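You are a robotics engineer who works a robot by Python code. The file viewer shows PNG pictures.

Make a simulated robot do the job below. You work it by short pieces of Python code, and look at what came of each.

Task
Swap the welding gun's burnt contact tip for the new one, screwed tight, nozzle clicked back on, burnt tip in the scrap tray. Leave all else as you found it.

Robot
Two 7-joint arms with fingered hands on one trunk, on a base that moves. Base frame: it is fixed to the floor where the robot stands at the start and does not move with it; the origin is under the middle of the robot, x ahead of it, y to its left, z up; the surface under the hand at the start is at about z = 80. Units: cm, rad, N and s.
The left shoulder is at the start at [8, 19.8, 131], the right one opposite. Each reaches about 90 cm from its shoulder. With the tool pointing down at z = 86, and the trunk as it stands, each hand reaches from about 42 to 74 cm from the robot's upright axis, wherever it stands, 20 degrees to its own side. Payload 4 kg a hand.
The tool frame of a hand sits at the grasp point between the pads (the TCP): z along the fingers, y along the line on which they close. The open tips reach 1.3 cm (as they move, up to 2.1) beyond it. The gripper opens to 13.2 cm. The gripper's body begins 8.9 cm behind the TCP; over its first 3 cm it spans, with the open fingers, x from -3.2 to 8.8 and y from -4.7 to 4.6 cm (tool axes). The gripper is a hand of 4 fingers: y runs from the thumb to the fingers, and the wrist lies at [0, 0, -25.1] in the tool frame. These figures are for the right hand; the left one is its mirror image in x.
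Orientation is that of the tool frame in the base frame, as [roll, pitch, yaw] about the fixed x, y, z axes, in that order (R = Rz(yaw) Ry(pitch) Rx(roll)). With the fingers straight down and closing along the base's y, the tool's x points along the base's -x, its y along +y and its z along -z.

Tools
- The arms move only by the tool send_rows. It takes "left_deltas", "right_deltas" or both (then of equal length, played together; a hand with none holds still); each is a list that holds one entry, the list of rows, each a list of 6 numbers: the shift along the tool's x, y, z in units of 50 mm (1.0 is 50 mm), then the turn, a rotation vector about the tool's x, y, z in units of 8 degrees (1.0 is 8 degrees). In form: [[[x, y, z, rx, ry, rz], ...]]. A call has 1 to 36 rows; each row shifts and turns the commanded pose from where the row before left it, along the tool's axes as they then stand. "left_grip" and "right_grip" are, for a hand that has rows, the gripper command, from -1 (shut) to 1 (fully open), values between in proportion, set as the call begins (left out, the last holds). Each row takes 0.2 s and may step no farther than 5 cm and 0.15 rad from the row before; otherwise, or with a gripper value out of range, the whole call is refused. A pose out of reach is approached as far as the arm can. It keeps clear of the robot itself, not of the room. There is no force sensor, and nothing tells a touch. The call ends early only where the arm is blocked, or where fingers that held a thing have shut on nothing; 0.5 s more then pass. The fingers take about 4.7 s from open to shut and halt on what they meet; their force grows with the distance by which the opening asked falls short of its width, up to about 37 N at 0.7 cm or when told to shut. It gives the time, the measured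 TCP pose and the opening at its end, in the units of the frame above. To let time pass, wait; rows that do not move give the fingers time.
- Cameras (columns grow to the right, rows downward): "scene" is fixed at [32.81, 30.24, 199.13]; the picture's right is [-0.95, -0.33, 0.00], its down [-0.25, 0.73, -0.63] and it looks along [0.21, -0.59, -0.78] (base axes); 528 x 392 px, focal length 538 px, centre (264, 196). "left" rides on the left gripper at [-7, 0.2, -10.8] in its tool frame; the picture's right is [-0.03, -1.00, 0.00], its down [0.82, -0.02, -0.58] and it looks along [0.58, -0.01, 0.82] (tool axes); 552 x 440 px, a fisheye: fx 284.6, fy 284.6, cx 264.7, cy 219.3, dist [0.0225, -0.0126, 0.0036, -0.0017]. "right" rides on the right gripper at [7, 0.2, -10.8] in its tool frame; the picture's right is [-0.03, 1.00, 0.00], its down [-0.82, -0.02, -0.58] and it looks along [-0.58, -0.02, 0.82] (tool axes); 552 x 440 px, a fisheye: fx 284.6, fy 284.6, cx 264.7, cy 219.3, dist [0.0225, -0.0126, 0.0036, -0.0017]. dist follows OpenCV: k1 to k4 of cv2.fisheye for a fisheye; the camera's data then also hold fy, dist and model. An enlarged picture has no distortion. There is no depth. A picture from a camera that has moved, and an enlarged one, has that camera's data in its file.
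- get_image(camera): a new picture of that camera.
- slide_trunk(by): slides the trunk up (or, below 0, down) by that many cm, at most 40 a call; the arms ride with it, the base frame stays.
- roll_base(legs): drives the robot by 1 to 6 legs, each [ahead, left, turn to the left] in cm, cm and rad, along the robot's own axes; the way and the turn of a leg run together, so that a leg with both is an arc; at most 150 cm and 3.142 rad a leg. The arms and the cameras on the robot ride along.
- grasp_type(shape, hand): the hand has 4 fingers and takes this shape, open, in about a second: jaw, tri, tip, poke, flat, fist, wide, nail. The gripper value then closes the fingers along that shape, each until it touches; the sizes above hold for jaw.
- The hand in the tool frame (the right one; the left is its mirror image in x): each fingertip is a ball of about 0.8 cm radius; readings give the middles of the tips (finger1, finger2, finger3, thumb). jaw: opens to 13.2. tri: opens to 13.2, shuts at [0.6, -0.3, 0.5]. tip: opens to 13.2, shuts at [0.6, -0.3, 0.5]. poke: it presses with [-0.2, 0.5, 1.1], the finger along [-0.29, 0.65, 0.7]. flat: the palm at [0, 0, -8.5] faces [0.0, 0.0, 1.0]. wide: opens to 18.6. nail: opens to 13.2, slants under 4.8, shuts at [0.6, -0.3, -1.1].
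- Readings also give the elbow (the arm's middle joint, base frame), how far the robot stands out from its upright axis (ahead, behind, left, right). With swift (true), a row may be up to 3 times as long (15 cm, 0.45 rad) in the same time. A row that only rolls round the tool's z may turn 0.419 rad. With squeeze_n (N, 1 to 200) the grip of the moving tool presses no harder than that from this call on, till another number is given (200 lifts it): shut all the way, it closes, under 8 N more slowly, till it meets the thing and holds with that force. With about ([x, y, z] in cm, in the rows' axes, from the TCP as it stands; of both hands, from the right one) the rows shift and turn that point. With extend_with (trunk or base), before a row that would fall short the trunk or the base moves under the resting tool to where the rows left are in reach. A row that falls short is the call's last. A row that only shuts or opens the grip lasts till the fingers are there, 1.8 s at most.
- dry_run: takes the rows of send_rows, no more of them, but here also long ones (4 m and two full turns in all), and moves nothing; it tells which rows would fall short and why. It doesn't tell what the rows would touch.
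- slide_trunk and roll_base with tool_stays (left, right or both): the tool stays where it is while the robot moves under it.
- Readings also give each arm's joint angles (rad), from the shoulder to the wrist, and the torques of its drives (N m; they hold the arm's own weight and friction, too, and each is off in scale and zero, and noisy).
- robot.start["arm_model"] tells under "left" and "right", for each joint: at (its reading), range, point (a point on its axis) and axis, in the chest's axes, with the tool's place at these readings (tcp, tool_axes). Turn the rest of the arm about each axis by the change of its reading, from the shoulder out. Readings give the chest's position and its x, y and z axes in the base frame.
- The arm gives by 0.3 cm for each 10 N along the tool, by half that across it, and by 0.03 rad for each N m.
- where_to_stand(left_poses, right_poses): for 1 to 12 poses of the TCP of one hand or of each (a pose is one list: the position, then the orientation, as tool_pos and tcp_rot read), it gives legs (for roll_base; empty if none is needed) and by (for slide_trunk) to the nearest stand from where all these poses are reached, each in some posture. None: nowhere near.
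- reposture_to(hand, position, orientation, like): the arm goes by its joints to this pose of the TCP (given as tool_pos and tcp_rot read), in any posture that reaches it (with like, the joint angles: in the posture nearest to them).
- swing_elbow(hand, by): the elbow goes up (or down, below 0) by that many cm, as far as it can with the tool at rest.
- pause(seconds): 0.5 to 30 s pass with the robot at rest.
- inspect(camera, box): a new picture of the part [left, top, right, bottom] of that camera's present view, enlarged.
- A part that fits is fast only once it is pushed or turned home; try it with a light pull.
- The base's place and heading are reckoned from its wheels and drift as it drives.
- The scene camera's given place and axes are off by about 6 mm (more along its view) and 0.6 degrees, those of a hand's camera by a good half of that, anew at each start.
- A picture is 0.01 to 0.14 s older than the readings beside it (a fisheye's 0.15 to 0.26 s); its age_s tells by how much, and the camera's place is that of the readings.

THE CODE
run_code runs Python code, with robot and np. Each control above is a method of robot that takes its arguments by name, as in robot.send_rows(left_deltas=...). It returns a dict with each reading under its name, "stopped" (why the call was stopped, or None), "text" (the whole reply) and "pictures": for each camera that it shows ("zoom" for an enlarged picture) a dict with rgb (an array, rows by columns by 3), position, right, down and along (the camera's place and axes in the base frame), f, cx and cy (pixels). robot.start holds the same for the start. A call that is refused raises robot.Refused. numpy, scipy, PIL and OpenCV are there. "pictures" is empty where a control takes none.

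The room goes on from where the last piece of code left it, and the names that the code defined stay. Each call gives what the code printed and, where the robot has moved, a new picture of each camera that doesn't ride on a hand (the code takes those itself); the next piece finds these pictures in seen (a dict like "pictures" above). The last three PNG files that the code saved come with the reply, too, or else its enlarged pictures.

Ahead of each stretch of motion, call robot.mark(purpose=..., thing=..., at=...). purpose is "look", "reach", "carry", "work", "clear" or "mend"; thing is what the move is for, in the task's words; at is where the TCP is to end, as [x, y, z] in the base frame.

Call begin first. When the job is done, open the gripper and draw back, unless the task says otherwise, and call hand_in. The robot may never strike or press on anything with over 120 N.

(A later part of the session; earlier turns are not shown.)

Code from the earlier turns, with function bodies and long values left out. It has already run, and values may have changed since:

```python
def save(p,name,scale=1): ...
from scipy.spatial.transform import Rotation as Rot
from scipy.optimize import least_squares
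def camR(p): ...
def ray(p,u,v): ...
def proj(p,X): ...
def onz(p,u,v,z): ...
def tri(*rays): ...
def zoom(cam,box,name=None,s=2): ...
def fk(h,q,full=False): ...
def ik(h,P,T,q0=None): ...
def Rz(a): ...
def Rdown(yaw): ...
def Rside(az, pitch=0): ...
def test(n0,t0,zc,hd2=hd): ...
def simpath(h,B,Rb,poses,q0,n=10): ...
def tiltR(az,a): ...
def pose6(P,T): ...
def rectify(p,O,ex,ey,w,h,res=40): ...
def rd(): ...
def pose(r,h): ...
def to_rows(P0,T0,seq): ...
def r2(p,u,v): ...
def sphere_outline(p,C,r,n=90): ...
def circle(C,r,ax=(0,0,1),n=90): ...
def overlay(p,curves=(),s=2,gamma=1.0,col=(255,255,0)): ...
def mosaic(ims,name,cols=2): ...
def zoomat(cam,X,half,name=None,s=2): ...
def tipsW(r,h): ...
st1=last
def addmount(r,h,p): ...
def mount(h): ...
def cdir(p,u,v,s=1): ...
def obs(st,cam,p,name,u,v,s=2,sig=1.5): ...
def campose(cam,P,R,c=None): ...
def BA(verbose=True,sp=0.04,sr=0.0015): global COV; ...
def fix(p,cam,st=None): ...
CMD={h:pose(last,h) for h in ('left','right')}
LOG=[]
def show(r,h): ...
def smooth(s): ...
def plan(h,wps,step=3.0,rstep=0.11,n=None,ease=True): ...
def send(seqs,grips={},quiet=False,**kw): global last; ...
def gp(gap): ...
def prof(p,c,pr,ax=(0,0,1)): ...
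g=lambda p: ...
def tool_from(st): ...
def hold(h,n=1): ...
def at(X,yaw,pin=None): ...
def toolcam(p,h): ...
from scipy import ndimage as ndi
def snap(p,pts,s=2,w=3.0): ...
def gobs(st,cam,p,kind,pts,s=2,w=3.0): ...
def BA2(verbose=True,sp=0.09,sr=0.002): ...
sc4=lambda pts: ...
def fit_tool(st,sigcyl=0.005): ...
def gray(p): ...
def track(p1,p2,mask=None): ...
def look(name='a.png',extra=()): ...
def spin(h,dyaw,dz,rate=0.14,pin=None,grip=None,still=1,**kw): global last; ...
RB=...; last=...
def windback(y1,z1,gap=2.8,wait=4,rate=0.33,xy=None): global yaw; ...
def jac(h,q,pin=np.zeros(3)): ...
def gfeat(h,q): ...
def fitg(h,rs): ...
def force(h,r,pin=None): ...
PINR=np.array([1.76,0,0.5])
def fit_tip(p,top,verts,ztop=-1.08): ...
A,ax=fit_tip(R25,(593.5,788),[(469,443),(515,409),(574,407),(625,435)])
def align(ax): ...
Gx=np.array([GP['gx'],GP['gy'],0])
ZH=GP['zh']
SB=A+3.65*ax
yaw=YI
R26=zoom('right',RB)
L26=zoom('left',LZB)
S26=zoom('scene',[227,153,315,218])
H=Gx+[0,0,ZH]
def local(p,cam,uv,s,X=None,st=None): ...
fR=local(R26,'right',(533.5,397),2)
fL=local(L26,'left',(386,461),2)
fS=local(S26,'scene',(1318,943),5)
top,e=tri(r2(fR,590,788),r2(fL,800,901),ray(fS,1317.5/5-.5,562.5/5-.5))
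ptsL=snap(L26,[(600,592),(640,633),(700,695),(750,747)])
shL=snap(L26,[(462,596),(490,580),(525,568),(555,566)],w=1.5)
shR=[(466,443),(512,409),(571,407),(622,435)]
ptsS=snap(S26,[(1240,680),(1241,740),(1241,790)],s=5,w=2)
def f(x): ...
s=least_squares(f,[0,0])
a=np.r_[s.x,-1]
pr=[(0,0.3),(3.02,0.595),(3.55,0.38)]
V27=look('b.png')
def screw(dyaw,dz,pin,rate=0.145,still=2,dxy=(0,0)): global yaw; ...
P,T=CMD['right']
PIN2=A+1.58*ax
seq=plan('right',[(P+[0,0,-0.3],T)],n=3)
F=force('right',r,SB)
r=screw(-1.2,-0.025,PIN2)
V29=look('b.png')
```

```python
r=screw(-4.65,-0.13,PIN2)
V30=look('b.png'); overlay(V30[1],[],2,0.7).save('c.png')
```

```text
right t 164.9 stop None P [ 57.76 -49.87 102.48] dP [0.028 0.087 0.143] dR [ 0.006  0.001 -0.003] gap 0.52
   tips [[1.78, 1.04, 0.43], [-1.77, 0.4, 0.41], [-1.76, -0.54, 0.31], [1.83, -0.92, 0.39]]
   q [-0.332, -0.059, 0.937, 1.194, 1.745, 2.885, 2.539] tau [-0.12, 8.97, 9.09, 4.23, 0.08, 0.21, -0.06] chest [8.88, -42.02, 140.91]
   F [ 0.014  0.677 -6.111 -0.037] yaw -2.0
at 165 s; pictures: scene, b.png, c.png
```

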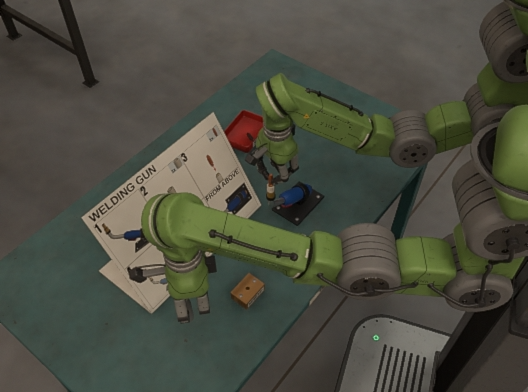

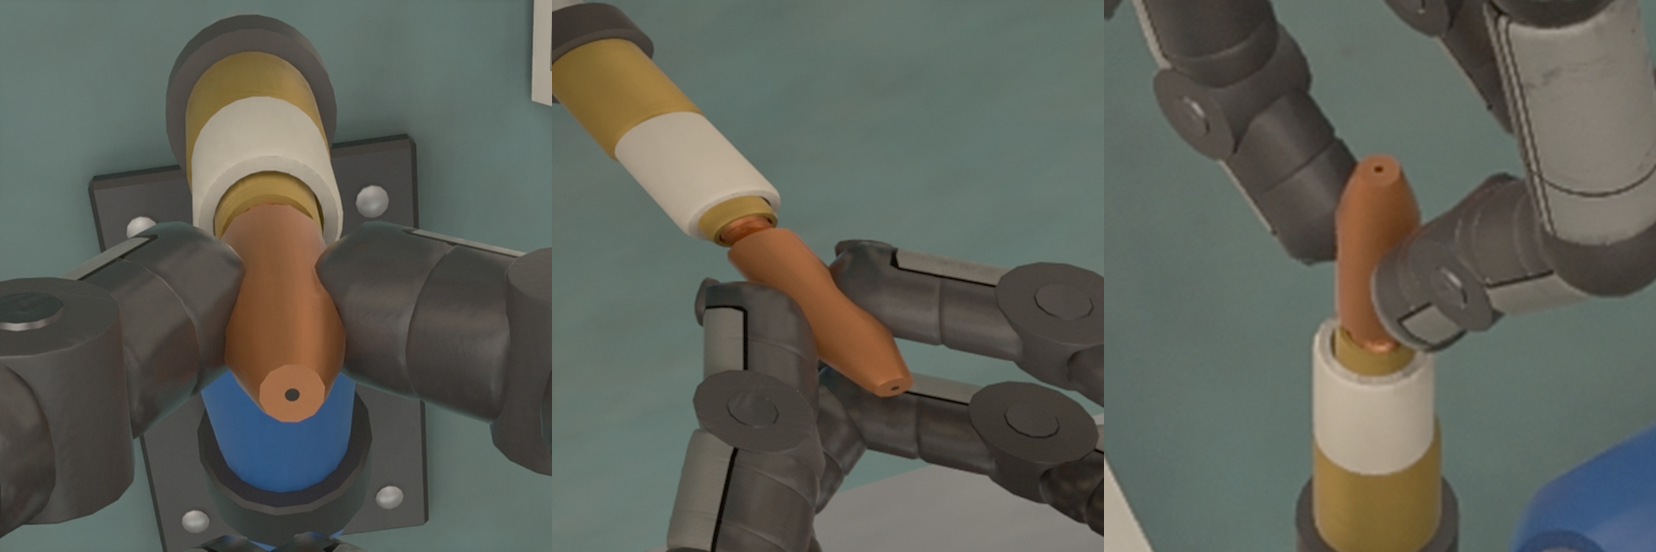

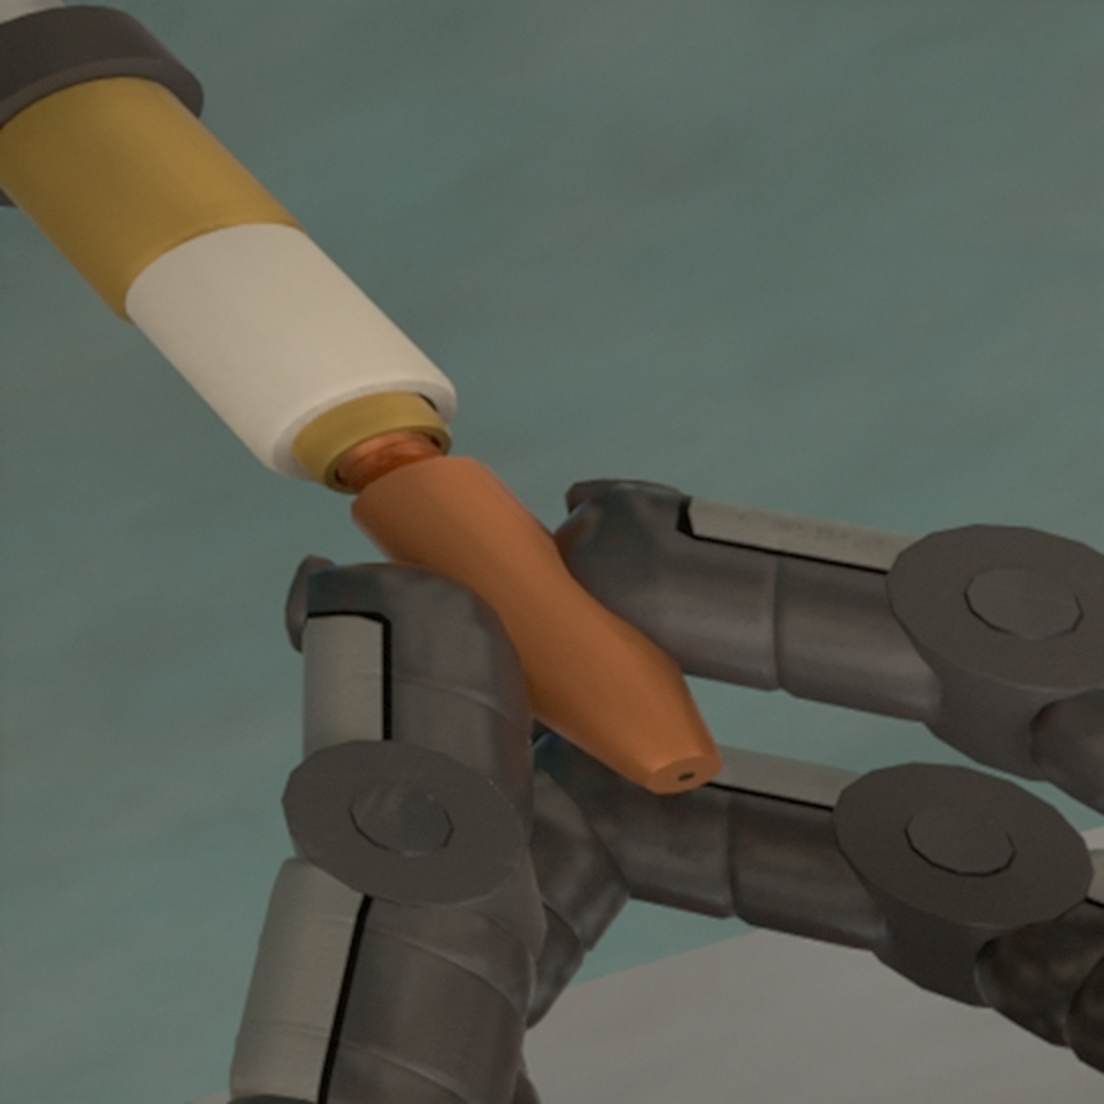

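```python
def windback2(y1,z1,gap=2.8,wait=4,rate=0.33,dxy=(0,0)):
    global yaw
    P,T=CMD['right']; c0=P+T@PINR; c=Gx+[dxy[0],dxy[1],z1]; tv=Rot.from_matrix(Rdown(yaw).T@T).as_rotvec()
    n=int(np.ceil(abs(y1-yaw)/rate))+3
    w=np.ones(n); w[[0,-1]]=0.25; w[[1,-2]]=0.5; w[[2,-3]]=0.75; s=np.cumsum(w)/w.sum(); seq=[(P,T)]*wait
    for k in s:
        Tk=Rdown(yaw+(y1-yaw)*k)@Rot.from_rotvec(tv*(1-k)).as_matrix(); seq.append((c0+(c-c0)*k-Tk@PINR,Tk))
    seq+=[seq[-1]]*2
    r=send({'right':seq},{'right':gp(gap)},swift=True); yaw=y1; return r
PINR=np.array([1.75,0,0.5])
r=windback2(3.8,102.0)
V31=look('b.png'); overlay(V31[1],[],2,0.7).save('c.png')
```

```text
right t 171.6 stop None P [ 57.28 -49.59 102.4 ] dP [ 0.081 -0.065 -0.1  ] dR [ 0.005 -0.001 -0.006] gap 2.89
   tips [[1.77, 2.22, 0.52], [-1.87, 2.05, 0.51], [-1.8, -2.07, 0.54], [1.79, -2.14, 0.46]]
   q [-0.302, -0.302, 1.546, 0.616, 2.264, 2.36, -2.813] tau [-0.02, 9.69, 13.09, 6.39, -0.04, 0.08, 0.02] chest [8.96, -42.06, 140.47]
at 172 s; pictures: scene, b.png, c.png
```

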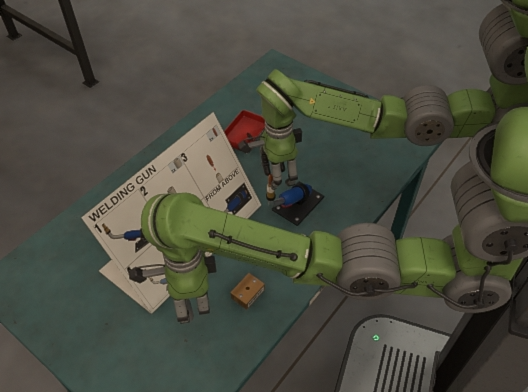

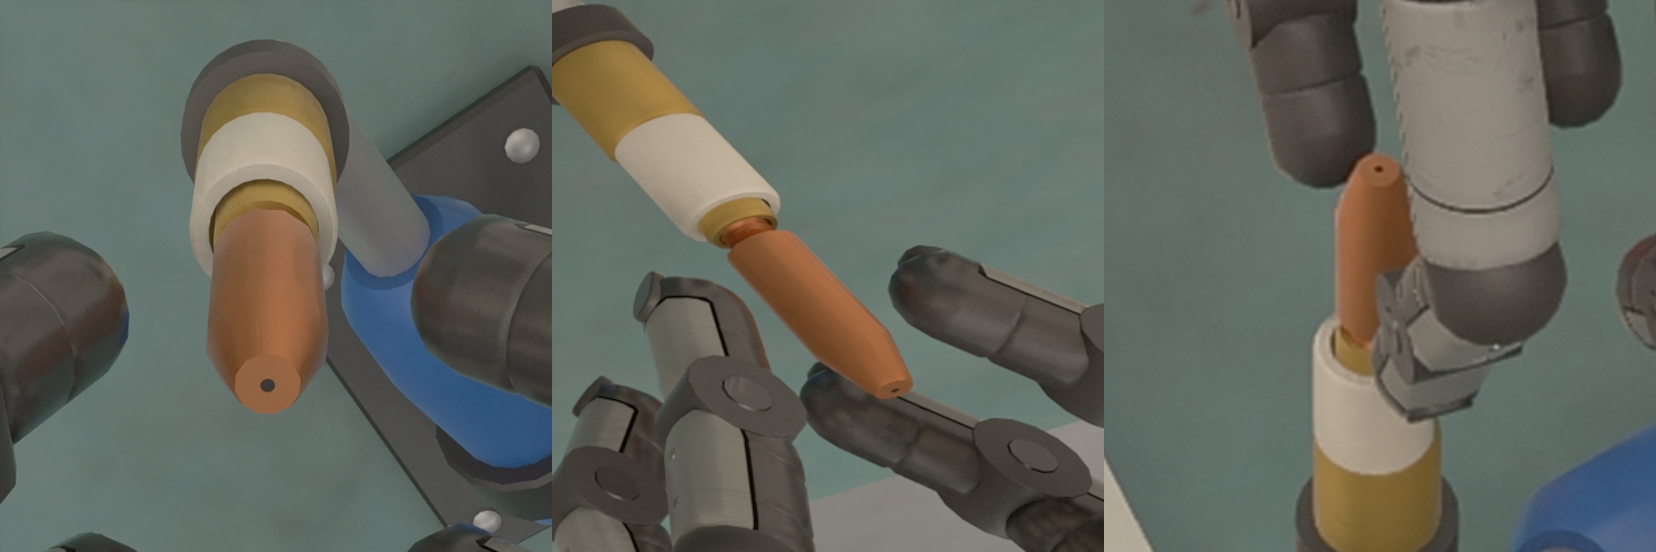

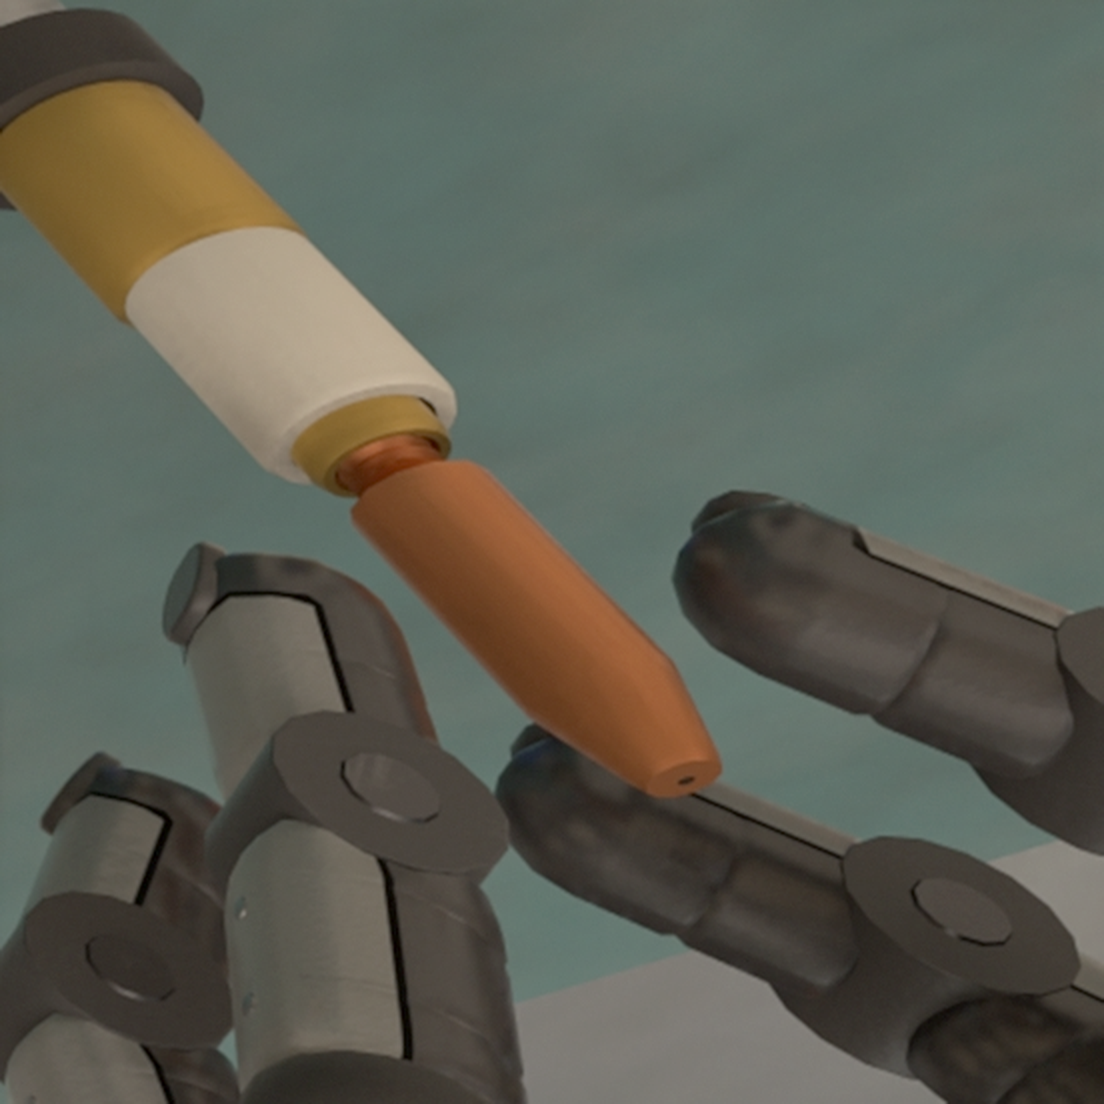

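```python
def topuv(p):
    a=np.asarray(p['rgb']).astype(float); R_=a[...,0]-a[...,2]
    s=ndi.gaussian_filter(R_,13)-ndi.gaussian_filter(R_,3.5); w=s[350:420,240:310]; i,j=np.unravel_index(np.argmax(w),w.shape); return j+240,i+350
print(topuv(V31[0]))
r=send({'right':hold('right',1)},{'right':-1}); print(force('right',r))
r=screw(-5.2,-0.105-0.1,PINR,rate=0.1486,still=0)
V32=look('a.png')
r=windback2(3.8,101.9)
V33=look('b.png'); uv=topuv(V33[0]); print(uv)
if abs(uv[0]-272)<12 and abs(uv[1]-386)<12:
    r=send({'right':hold('right',1)},{'right':-1}); print(force('right',r))
    r=screw(-5.2,-0.105-0.1,PINR,rate=0.1486,still=0)
    V34=look('c.png')
```

```text
(np.int64(267), np.int64(385))
right t 173.7 stop None P [ 57.32 -49.5  102.38] dP [ 0.121  0.025 -0.12 ] dR [ 0.004 -0.001 -0.006] gap 0.63
   tips [[1.83, 0.98, 0.41], [-1.85, 0.51, 0.44], [-1.84, -0.34, 0.37], [1.9, -0.97, 0.35]]
   q [-0.304, -0.302, 1.545, 0.616, 2.264, 2.358, -2.81] tau [0.17, 11.16, 13.56, 7.22, -0.12, 0.17, 0.01] chest [8.97, -41.96, 140.58]
[-0.891 -0.539  2.337 -0.083]
right t 181.4 stop None P [ 58.89 -50.06 102.25] dP [ 0.01   0.119 -0.045] dR [ 0.002 -0.    -0.005] gap 0.62
   tips [[1.83, 0.98, 0.41], [-1.82, 0.63, 0.41], [-1.84, -0.34, 0.37], [1.9, -0.97, 0.35]]
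   q [-0.278, 0.005, 0.867, 1.199, 1.829, 2.885, 1.929] tau [0.96, 10.02, 10.9, 5.53, -0.66, -0.46, -0.09] chest [9.0, -41.93, 140.79]
   F [-2.372 -3.614 -0.824 -0.006] yaw -1.4000000000000004
right t 187.7 stop None P [ 57.07 -49.67 102.21] dP [-0.129 -0.145 -0.19 ] dR [-0.001  0.004  0.001] gap 2.84
   tips [[1.82, 2.18, 0.45], [-1.77, 2.08, 0.51], [-1.81, -2.26, 0.59], [1.88, -2.25, 0.53]]
   q [-0.302, -0.304, 1.534, 0.613, 2.272, 2.342, -2.806] tau [0.49, 9.96, 12.64, 6.3, -0.08, 0.14, -0.02] chest [8.95, -41.94, 140.94]
(np.int64(276), np.int64(391))
right t 190.6 stop None P [ 57.08 -49.63 102.11] dP [-0.119 -0.105 -0.29 ] dR [-0.004  0.007 -0.   ] gap 0.74
   tips [[1.85, 0.94, 0.42], [-1.79, 0.62, 0.37], [-1.8, -0.27, 0.37], [1.77, -0.92, 0.27]]
   q [-0.305, -0.302, 1.534, 0.611, 2.269, 2.344, -2.803] tau [-1.06, 12.98, 16.1, 8.46, 0.41, 0.15, -0.1] chest [9.16, -42.13, 140.91]
[0.184 1.866 5.782 0.025]
right t 198.3 stop None P [ 59.07 -50.32 101.89] dP [ 0.19  -0.141 -0.305] dR [-0.001  0.    -0.009] gap 0.75
   tips [[1.85, 0.94, 0.42], [-1.79, 0.62, 0.37], [-1.8, -0.27, 0.37], [1.77, -0.92, 0.27]]
   q [-0.281, 0.016, 0.827, 1.225, 1.824, 2.88, 1.936] tau [-1.66, 12.37, 11.73, 6.33, 1.02, 1.1, -0.07] chest [8.82, -42.05, 141.12]
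   F [-1.793  4.325  0.789 -0.035] yaw -1.4000000000000004
at 198 s; pictures: scene, a.png, b.png, c.png
```

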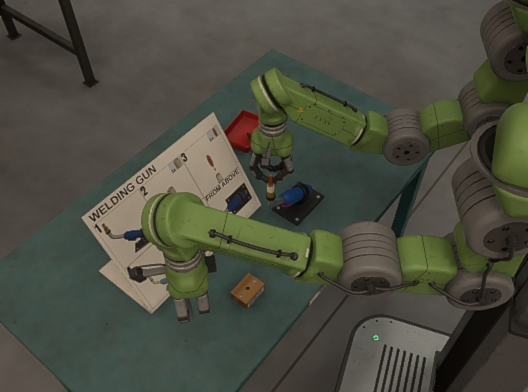

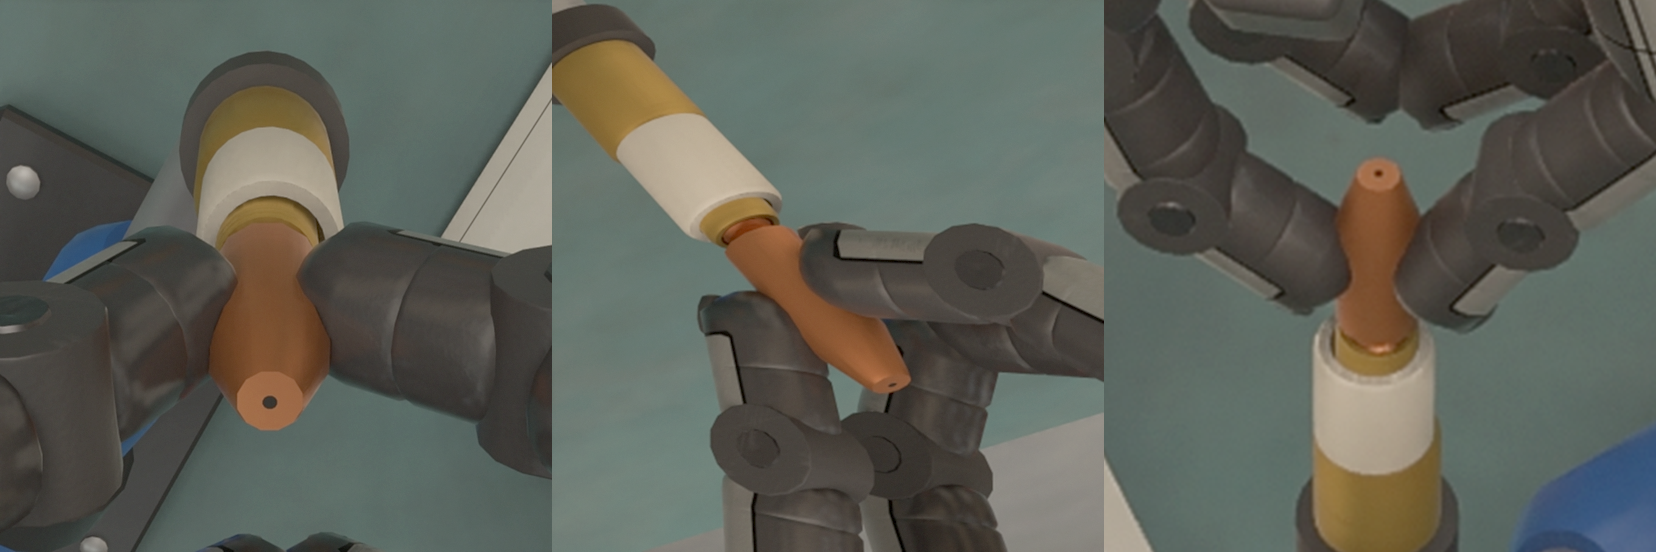

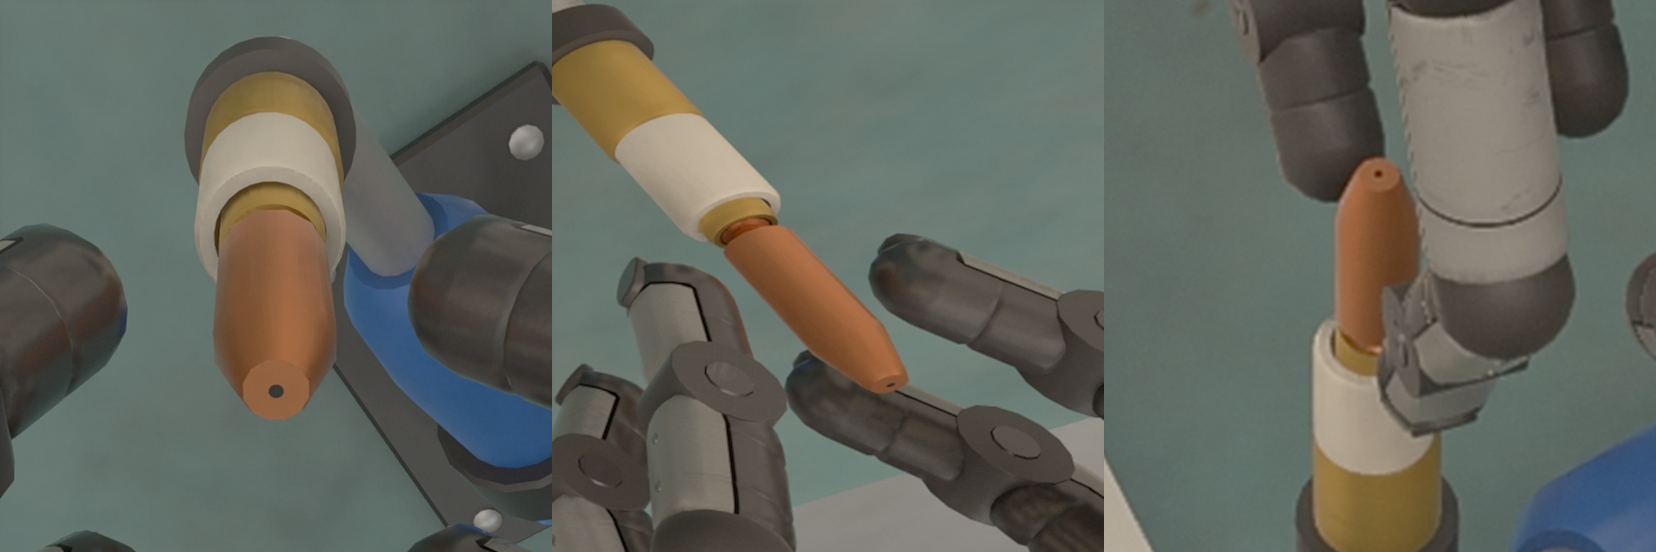

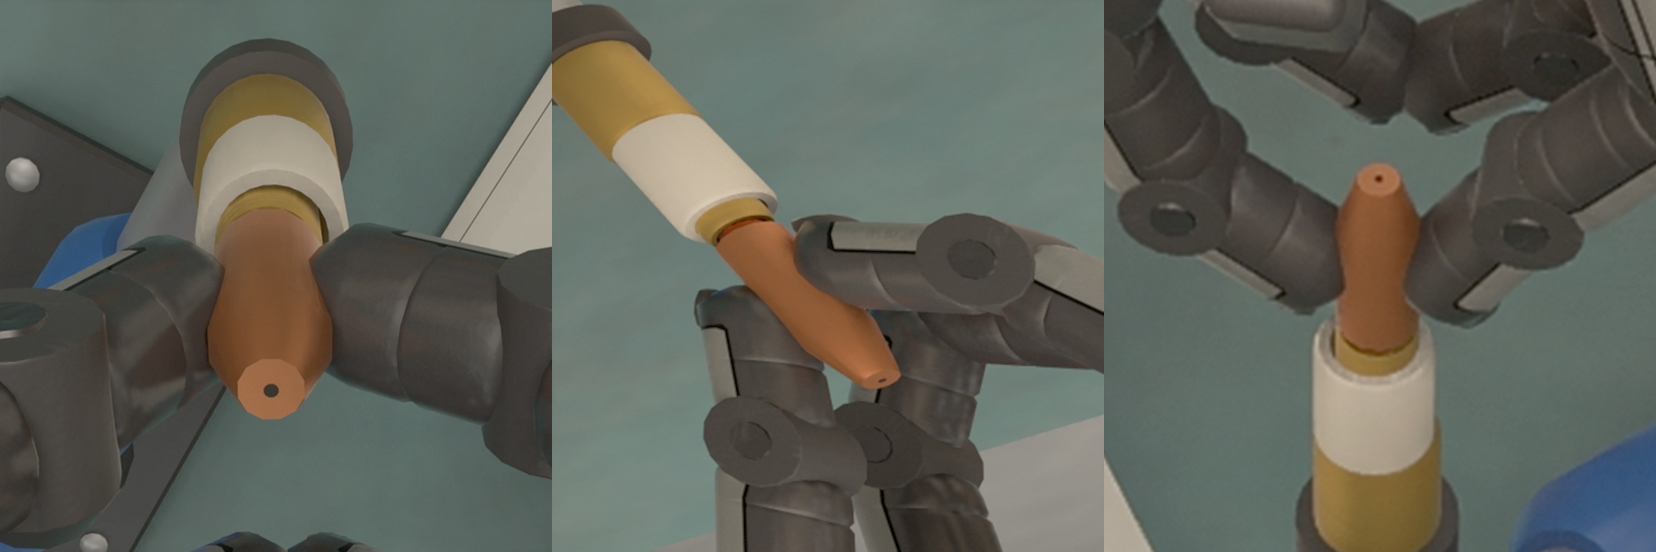

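```python
def phase(p):
    # turn of the 12-sided top face against the hand, in degrees (mod 30)
    u,v=topuv(p); tc=toolcam(p,'right'); o,d=ray(tc,u,v); C=o+d*(-1.1-o[2])/d[2]
    a=np.asarray(p['rgb']).astype(float); th=np.linspace(0,2*np.pi,360,endpoint=False); rr=np.linspace(0.24,0.36,121)
    X=C+np.stack([np.outer(np.cos(th),rr),np.outer(np.sin(th),rr),np.zeros((360,121))],-1); uv=proj(tc,X.reshape(-1,3))
    I=np.stack([ndi.map_coordinates(ndi.gaussian_filter(a[...,c],0.7),[uv[:,1],uv[:,0]],order=3).reshape(360,121) for c in range(3)],-1)
    g=np.sqrt((np.gradient(I,axis=1)**2).sum(-1)); g4=g**6; rad=(g4*rr).sum(1)/g4.sum(1); w=np.minimum(g.max(1)/np.median(g.max(1)),1)
    B=np.stack([np.ones(360)]+[f(k*th) for k in (1,2,3,12) for f in (np.cos,np.sin)],1); c=np.linalg.lstsq(B*w[:,None],rad*w,rcond=None)[0]
    return round(float(np.degrees(np.arctan2(c[-1],c[-2])/12)%30),1),round(float(np.hypot(c[-1],c[-2])),4)
print([phase(v[0]) for v in (V31,V32,V33,V34)])
r=windback2(3.8,101.85)
V35=look('a.png'); uv=topuv(V35[0]); print(uv,phase(V35[0]))
if abs(uv[0]-272)<12 and abs(uv[1]-388)<14:
    r=send({'right':hold('right',1)},{'right':-1}); print(force('right',r))
    r=screw(-5.2,-0.105-0.1,PINR,rate=0.1486,still=0)
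    V36=look('b.png'); print(phase(V36[0]))
    r=windback2(3.0,101.78)
    V37=look('c.png'); print(topuv(V37[0]),phase(V37[0]))
```

```text
[(20.1, 0.0035), (14.7, 0.0027), (15.7, 0.0036), (13.8, 0.0038)]
right t 205.3 stop None P [ 57.07 -49.58 102.11] dP [-0.129 -0.055 -0.24 ] dR [-0.001  0.003 -0.001] gap 2.78
   tips [[1.79, 2.17, 0.54], [-1.82, 2.2, 0.51], [-1.79, -2.14, 0.48], [1.98, -2.19, 0.54]]
   q [-0.304, -0.302, 1.527, 0.621, 2.271, 2.344, -2.803] tau [0.01, 10.6, 12.47, 6.41, 0.02, 0.03, -0.05] chest [8.95, -42.05, 140.83]
(np.int64(276), np.int64(386)) (14.7, 0.0036)
right t 208.2 stop None P [ 57.15 -49.58 101.95] dP [-0.049 -0.055 -0.4  ] dR [-0.005  0.007 -0.001] gap 0.63
   tips [[1.79, 1.1, 0.33], [-1.8, 0.56, 0.42], [-1.78, -0.32, 0.34], [1.76, -0.97, 0.45]]
   q [-0.307, -0.297, 1.524, 0.616, 2.269, 2.344, -2.801] tau [-0.17, 13.7, 15.3, 8.31, 0.09, -0.09, -0.09] chest [8.87, -42.01, 141.05]
[1.183 0.883 4.926 0.011]
right t 215.9 stop None P [ 58.99 -50.26 101.78] dP [ 0.11  -0.081 -0.365] dR [ 0.    -0.002 -0.005] gap 0.64
   tips [[1.79, 1.1, 0.33], [-1.8, 0.56, 0.42], [-1.78, -0.32, 0.34], [1.76, -0.97, 0.45]]
   q [-0.279, 0.03, 0.78, 1.262, 1.826, 2.882, 1.93] tau [-0.95, 12.13, 12.15, 5.71, 0.53, 0.75, -0.05] chest [9.04, -42.04, 141.44]
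   F [-2.228  2.088  1.252 -0.074] yaw -1.4000000000000004
(9.6, 0.0045)
right t 222.5 stop None P [ 56.78 -48.34 101.99] dP [-0.07  -0.133 -0.29 ] dR [-0.001  0.002 -0.002] gap 2.83
   tips [[1.85, 2.2, 0.52], [-1.83, 2.14, 0.39], [-1.83, -2.18, 0.53], [1.8, -2.2, 0.49]]
   q [-0.337, -0.304, 1.513, 0.627, 2.285, 2.325, -1.957] tau [0.35, 10.41, 12.58, 6.68, -0.01, -0.01, 0.03] chest [8.92, -42.04, 141.23]
(np.int64(264), np.int64(384)) (21.8, 0.0029)
at 223 s; pictures: scene, a.png, b.png, c.png
```

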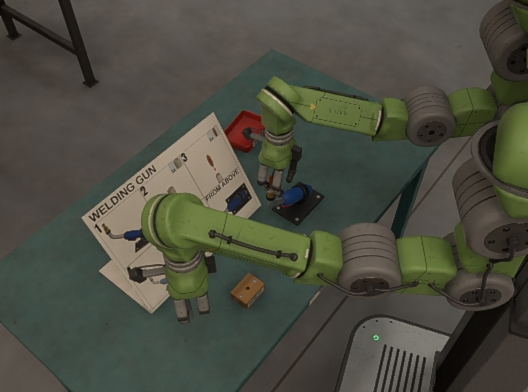

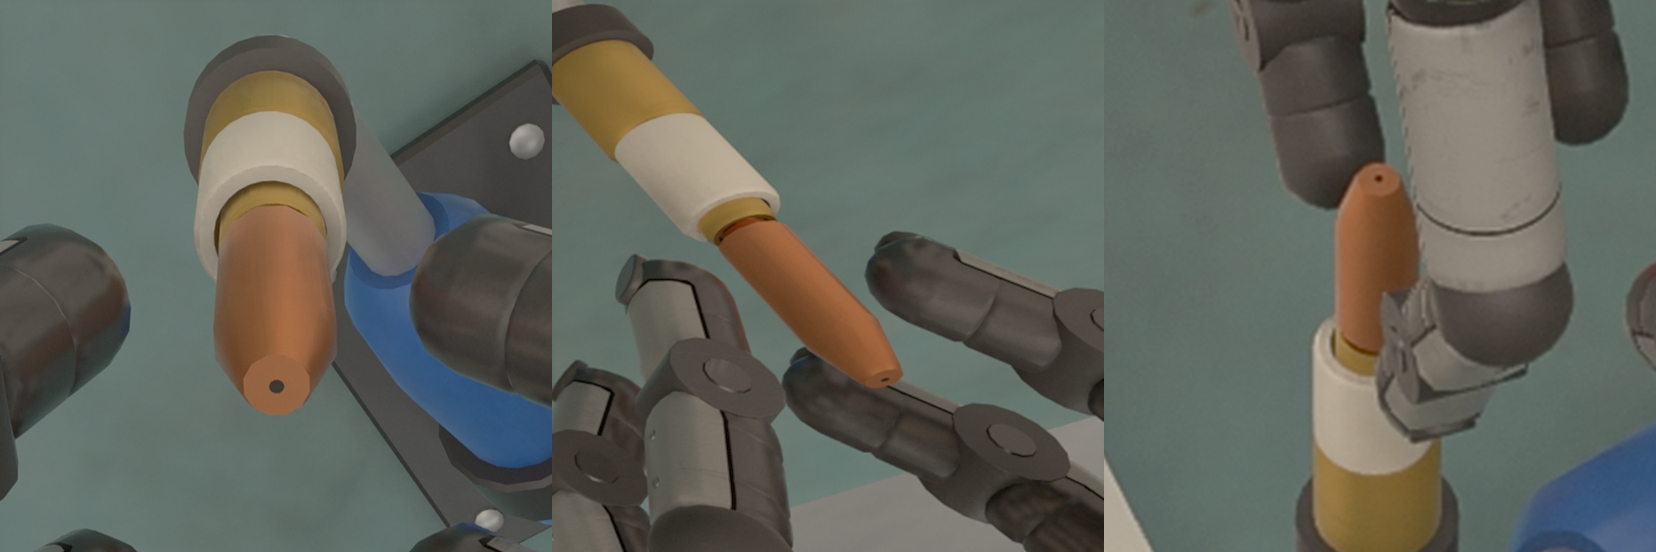

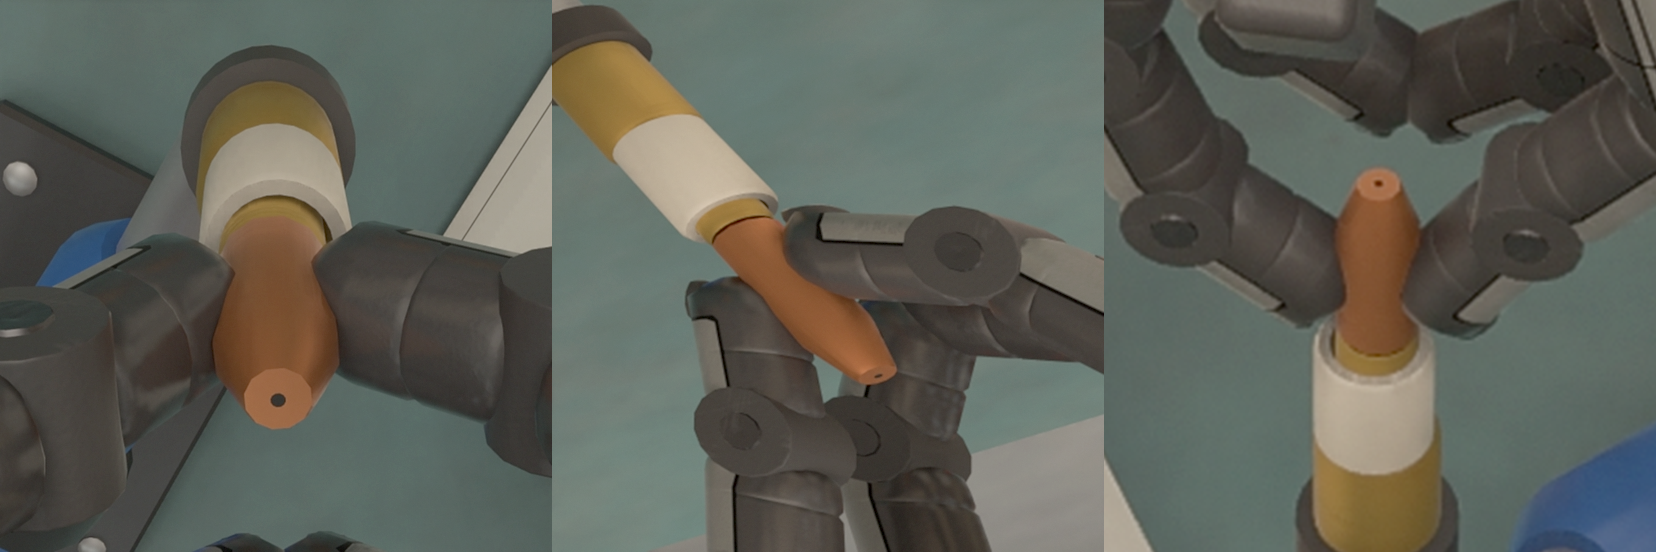

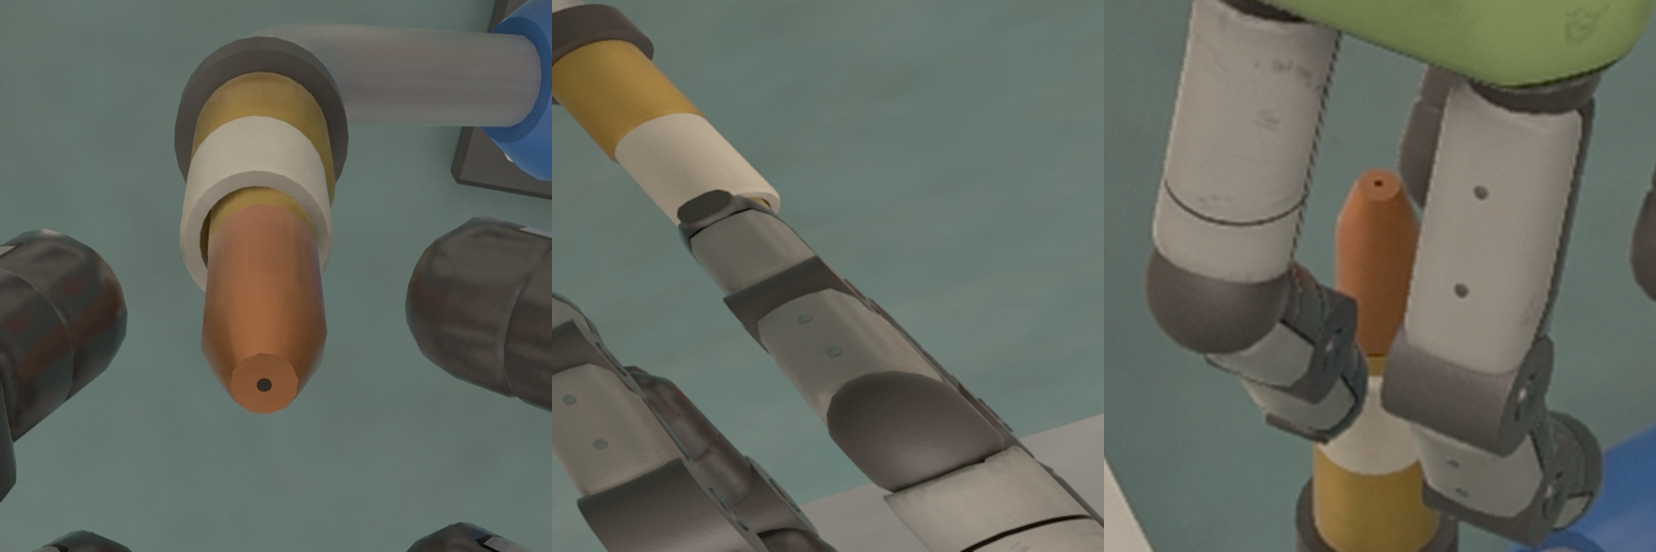

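```python
r=send({'right':hold('right',1)},{'right':-1}); print(force('right',r)); print(phase(zoom('right',RB)))
r=screw(-3.3,-0.065-0.1,PINR,still=1)
V38=look('a.png'); print(topuv(V38[0]),phase(V38[0]))
r=screw(-0.75,-0.015,PINR,still=1)
V39=look('b.png'); print(topuv(V39[0]),phase(V39[0])); overlay(V39[1],[],2,0.7).save('c.png')
```

```text
right t 225.2 stop None P [ 56.81 -48.21 101.82] dP [-0.04  -0.003 -0.46 ] dR [ 0.     0.006 -0.002] gap 0.57
   tips [[1.86, 1.05, 0.49], [-1.79, 0.42, 0.47], [-1.81, -0.52, 0.3], [1.81, -1.24, 0.36]]
   q [-0.335, -0.3, 1.51, 0.625, 2.286, 2.325, -1.958] tau [0.55, 12.64, 16.19, 8.52, -0.53, -0.46, -0.08] chest [8.96, -42.01, 141.22]
[ 0.963 -1.609  5.942  0.06 ]
(21.4, 0.0024)
right t 230.7 stop None P [ 60.41 -48.96 101.71] dP [ 0.155  0.011 -0.405] dR [ 0.002 -0.007 -0.006] gap 0.56
   tips [[1.86, 1.05, 0.49], [-1.79, 0.42, 0.47], [-1.81, -0.52, 0.3], [1.88, -1.0, 0.4]]
   q [-0.295, 0.028, 0.89, 1.086, 2.037, 2.648, 1.056] tau [0.62, 11.95, 12.88, 6.49, -0.31, 0.41, -0.19] chest [9.15, -41.97, 141.69]
   F [-6.224 -3.531  5.228  0.034] yaw -0.2999999999999998
(np.int64(271), np.int64(396)) (17.3, 0.003)
right t 232.8 stop None P [ 59.67 -50.13 101.65] dP [ 0.216 -0.158 -0.45 ] dR [ 0.003 -0.005 -0.002] gap 0.56
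   tips [[1.83, 0.93, 0.47], [-1.79, 0.42, 0.47], [-1.81, -0.52, 0.3], [1.85, -0.98, 0.39]]
   q [-0.274, 0.052, 0.766, 1.232, 1.908, 2.798, 1.649] tau [0.24, 10.91, 10.93, 5.59, 0.15, 0.53, -0.07] chest [8.99, -41.92, 141.63]
   F [-4.717 -0.692  0.865 -0.085] yaw -1.0499999999999998
(np.int64(270), np.int64(384)) (7.9, 0.0039)
at 233 s; pictures: scene, a.png, b.png, c.png
```

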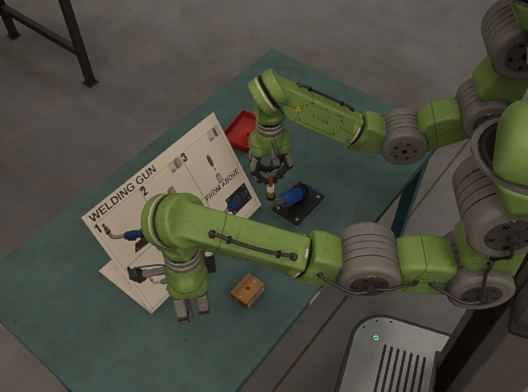

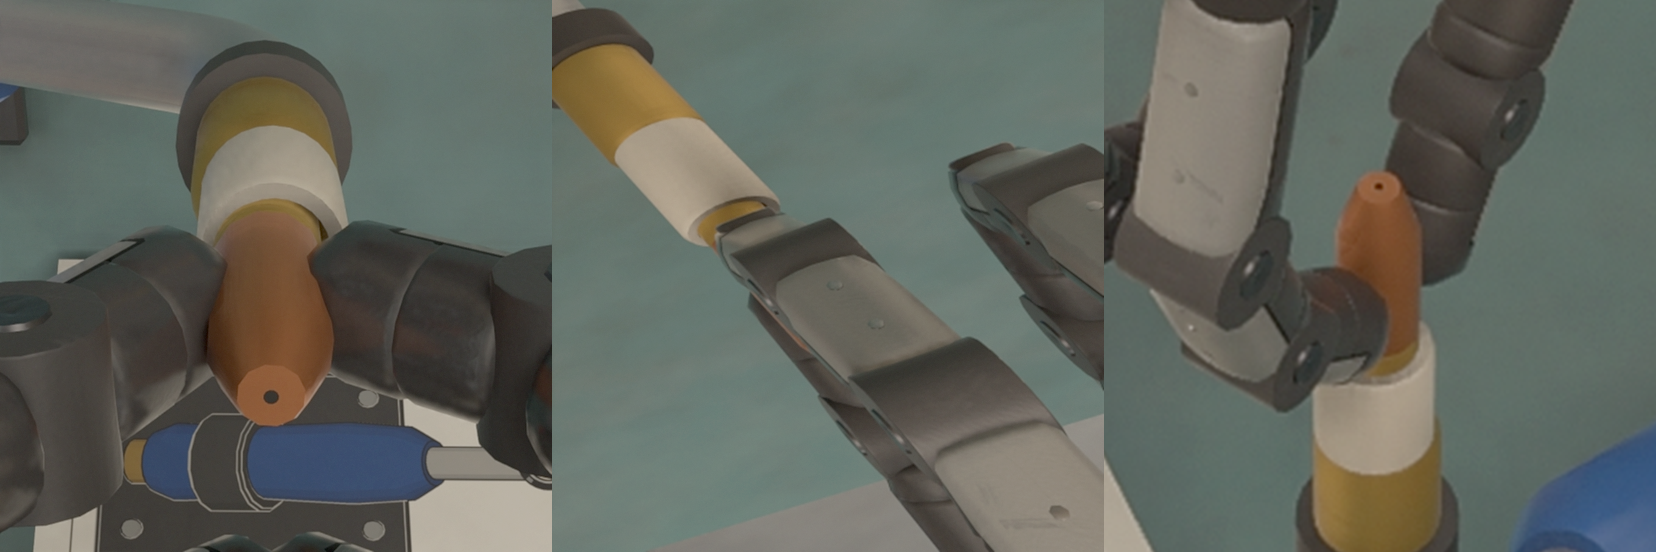

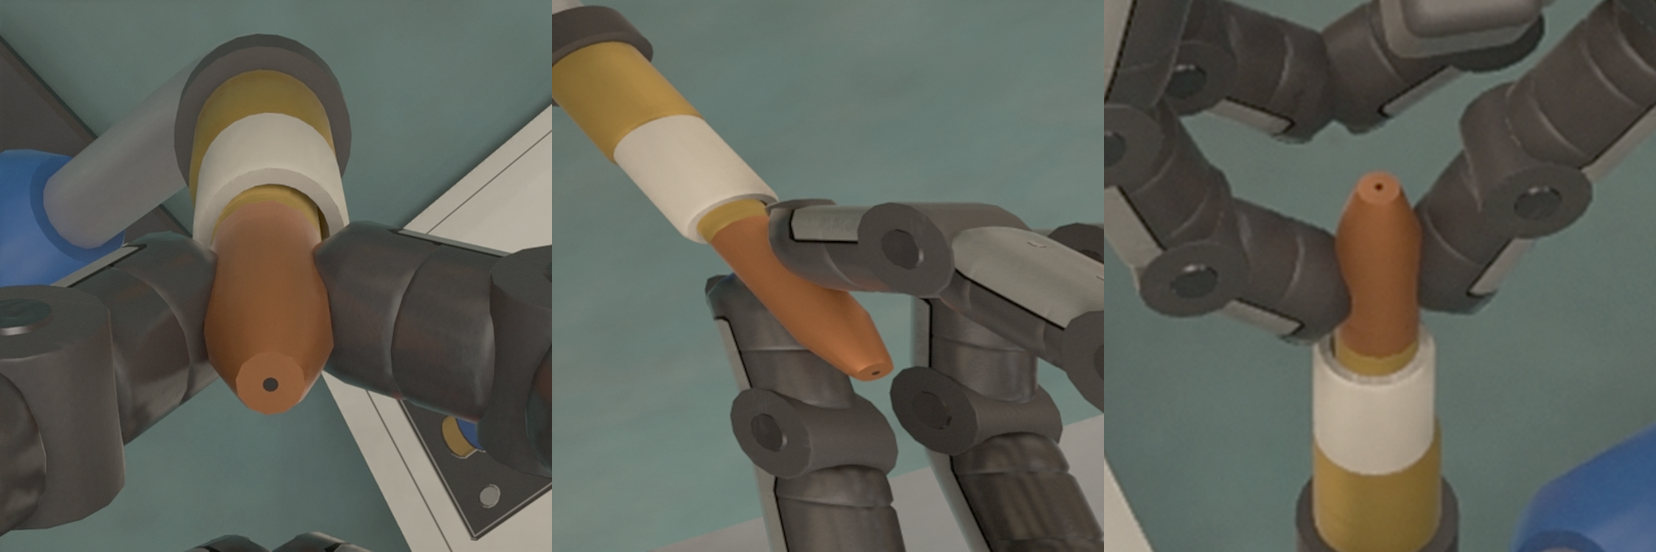

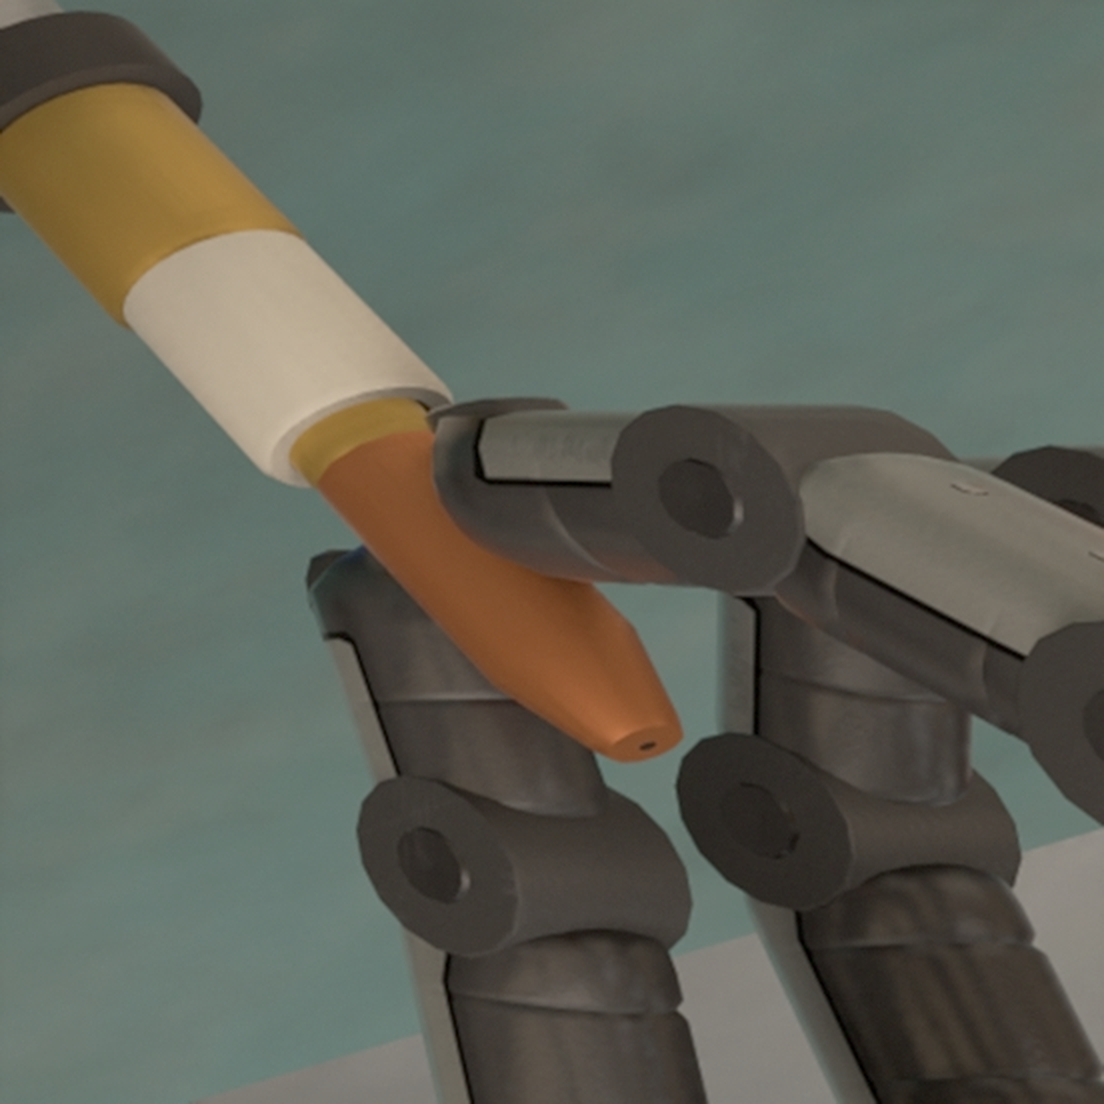

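```python
ph=phase(V39[0])[0]
r=screw(-0.38,0,PINR,rate=0.1,still=2,dxy=(0.06,0.01))
V40=look('a.png'); p2=phase(V40[0]); print(topuv(V40[0]),p2,'slip',(ph-p2[0])%30,'of',np.degrees(0.38))
r=screw(-0.38,0,PINR,rate=0.1,still=2)
V41=look('b.png'); p3=phase(V41[0]); print(topuv(V41[0]),p3,'slip',(p2[0]-p3[0])%30,'of',np.degrees(0.38)); overlay(V41[1],[],2,0.7).save('c.png')
```

```text
right t 234.7 stop None P [ 58.95 -50.75 101.78] dP [ 0.061 -0.573 -0.32 ] dR [-0.006 -0.005 -0.004] gap 0.0
   tips [[1.86, 0.98, 0.5], [-1.83, 0.45, 0.53], [-1.87, -0.53, 0.5], [1.69, -0.83, 0.5]]
   q [-0.274, 0.038, 0.738, 1.283, 1.855, 2.84, 1.988] tau [-4.78, 12.42, 12.19, 6.6, 2.83, 2.6, -0.05] chest [8.94, -42.24, 142.05]
   F [-3.027 11.876  1.158 -0.023] yaw -1.4299999999999997
(np.int64(304), np.int64(351)) (13.5, 0.0108) slip 24.4 of 21.772396214971284
right t 236.6 stop None P [ 58.22 -51.17 101.6 ] dP [-0.008 -1.026 -0.5  ] dR [-0.003 -0.001 -0.008] gap 0.12
   tips [[1.89, 0.64, 0.34], [-1.85, 0.54, 0.44], [-1.79, -0.4, 0.36], [1.66, -0.16, 0.13]]
   q [-0.272, 0.017, 0.74, 1.309, 1.822, 2.878, 2.337] tau [-6.29, 15.14, 13.43, 7.49, 3.27, 2.8, -0.05] chest [8.84, -42.48, 142.17]
   F [ 3.182 16.156  0.731 -0.038] yaw -1.8099999999999996
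(np.int64(290), np.int64(419)) (4.5, 0.0109) slip 9.0 of 21.772396214971284
at 237 s; pictures: scene, a.png, b.png, c.png
```

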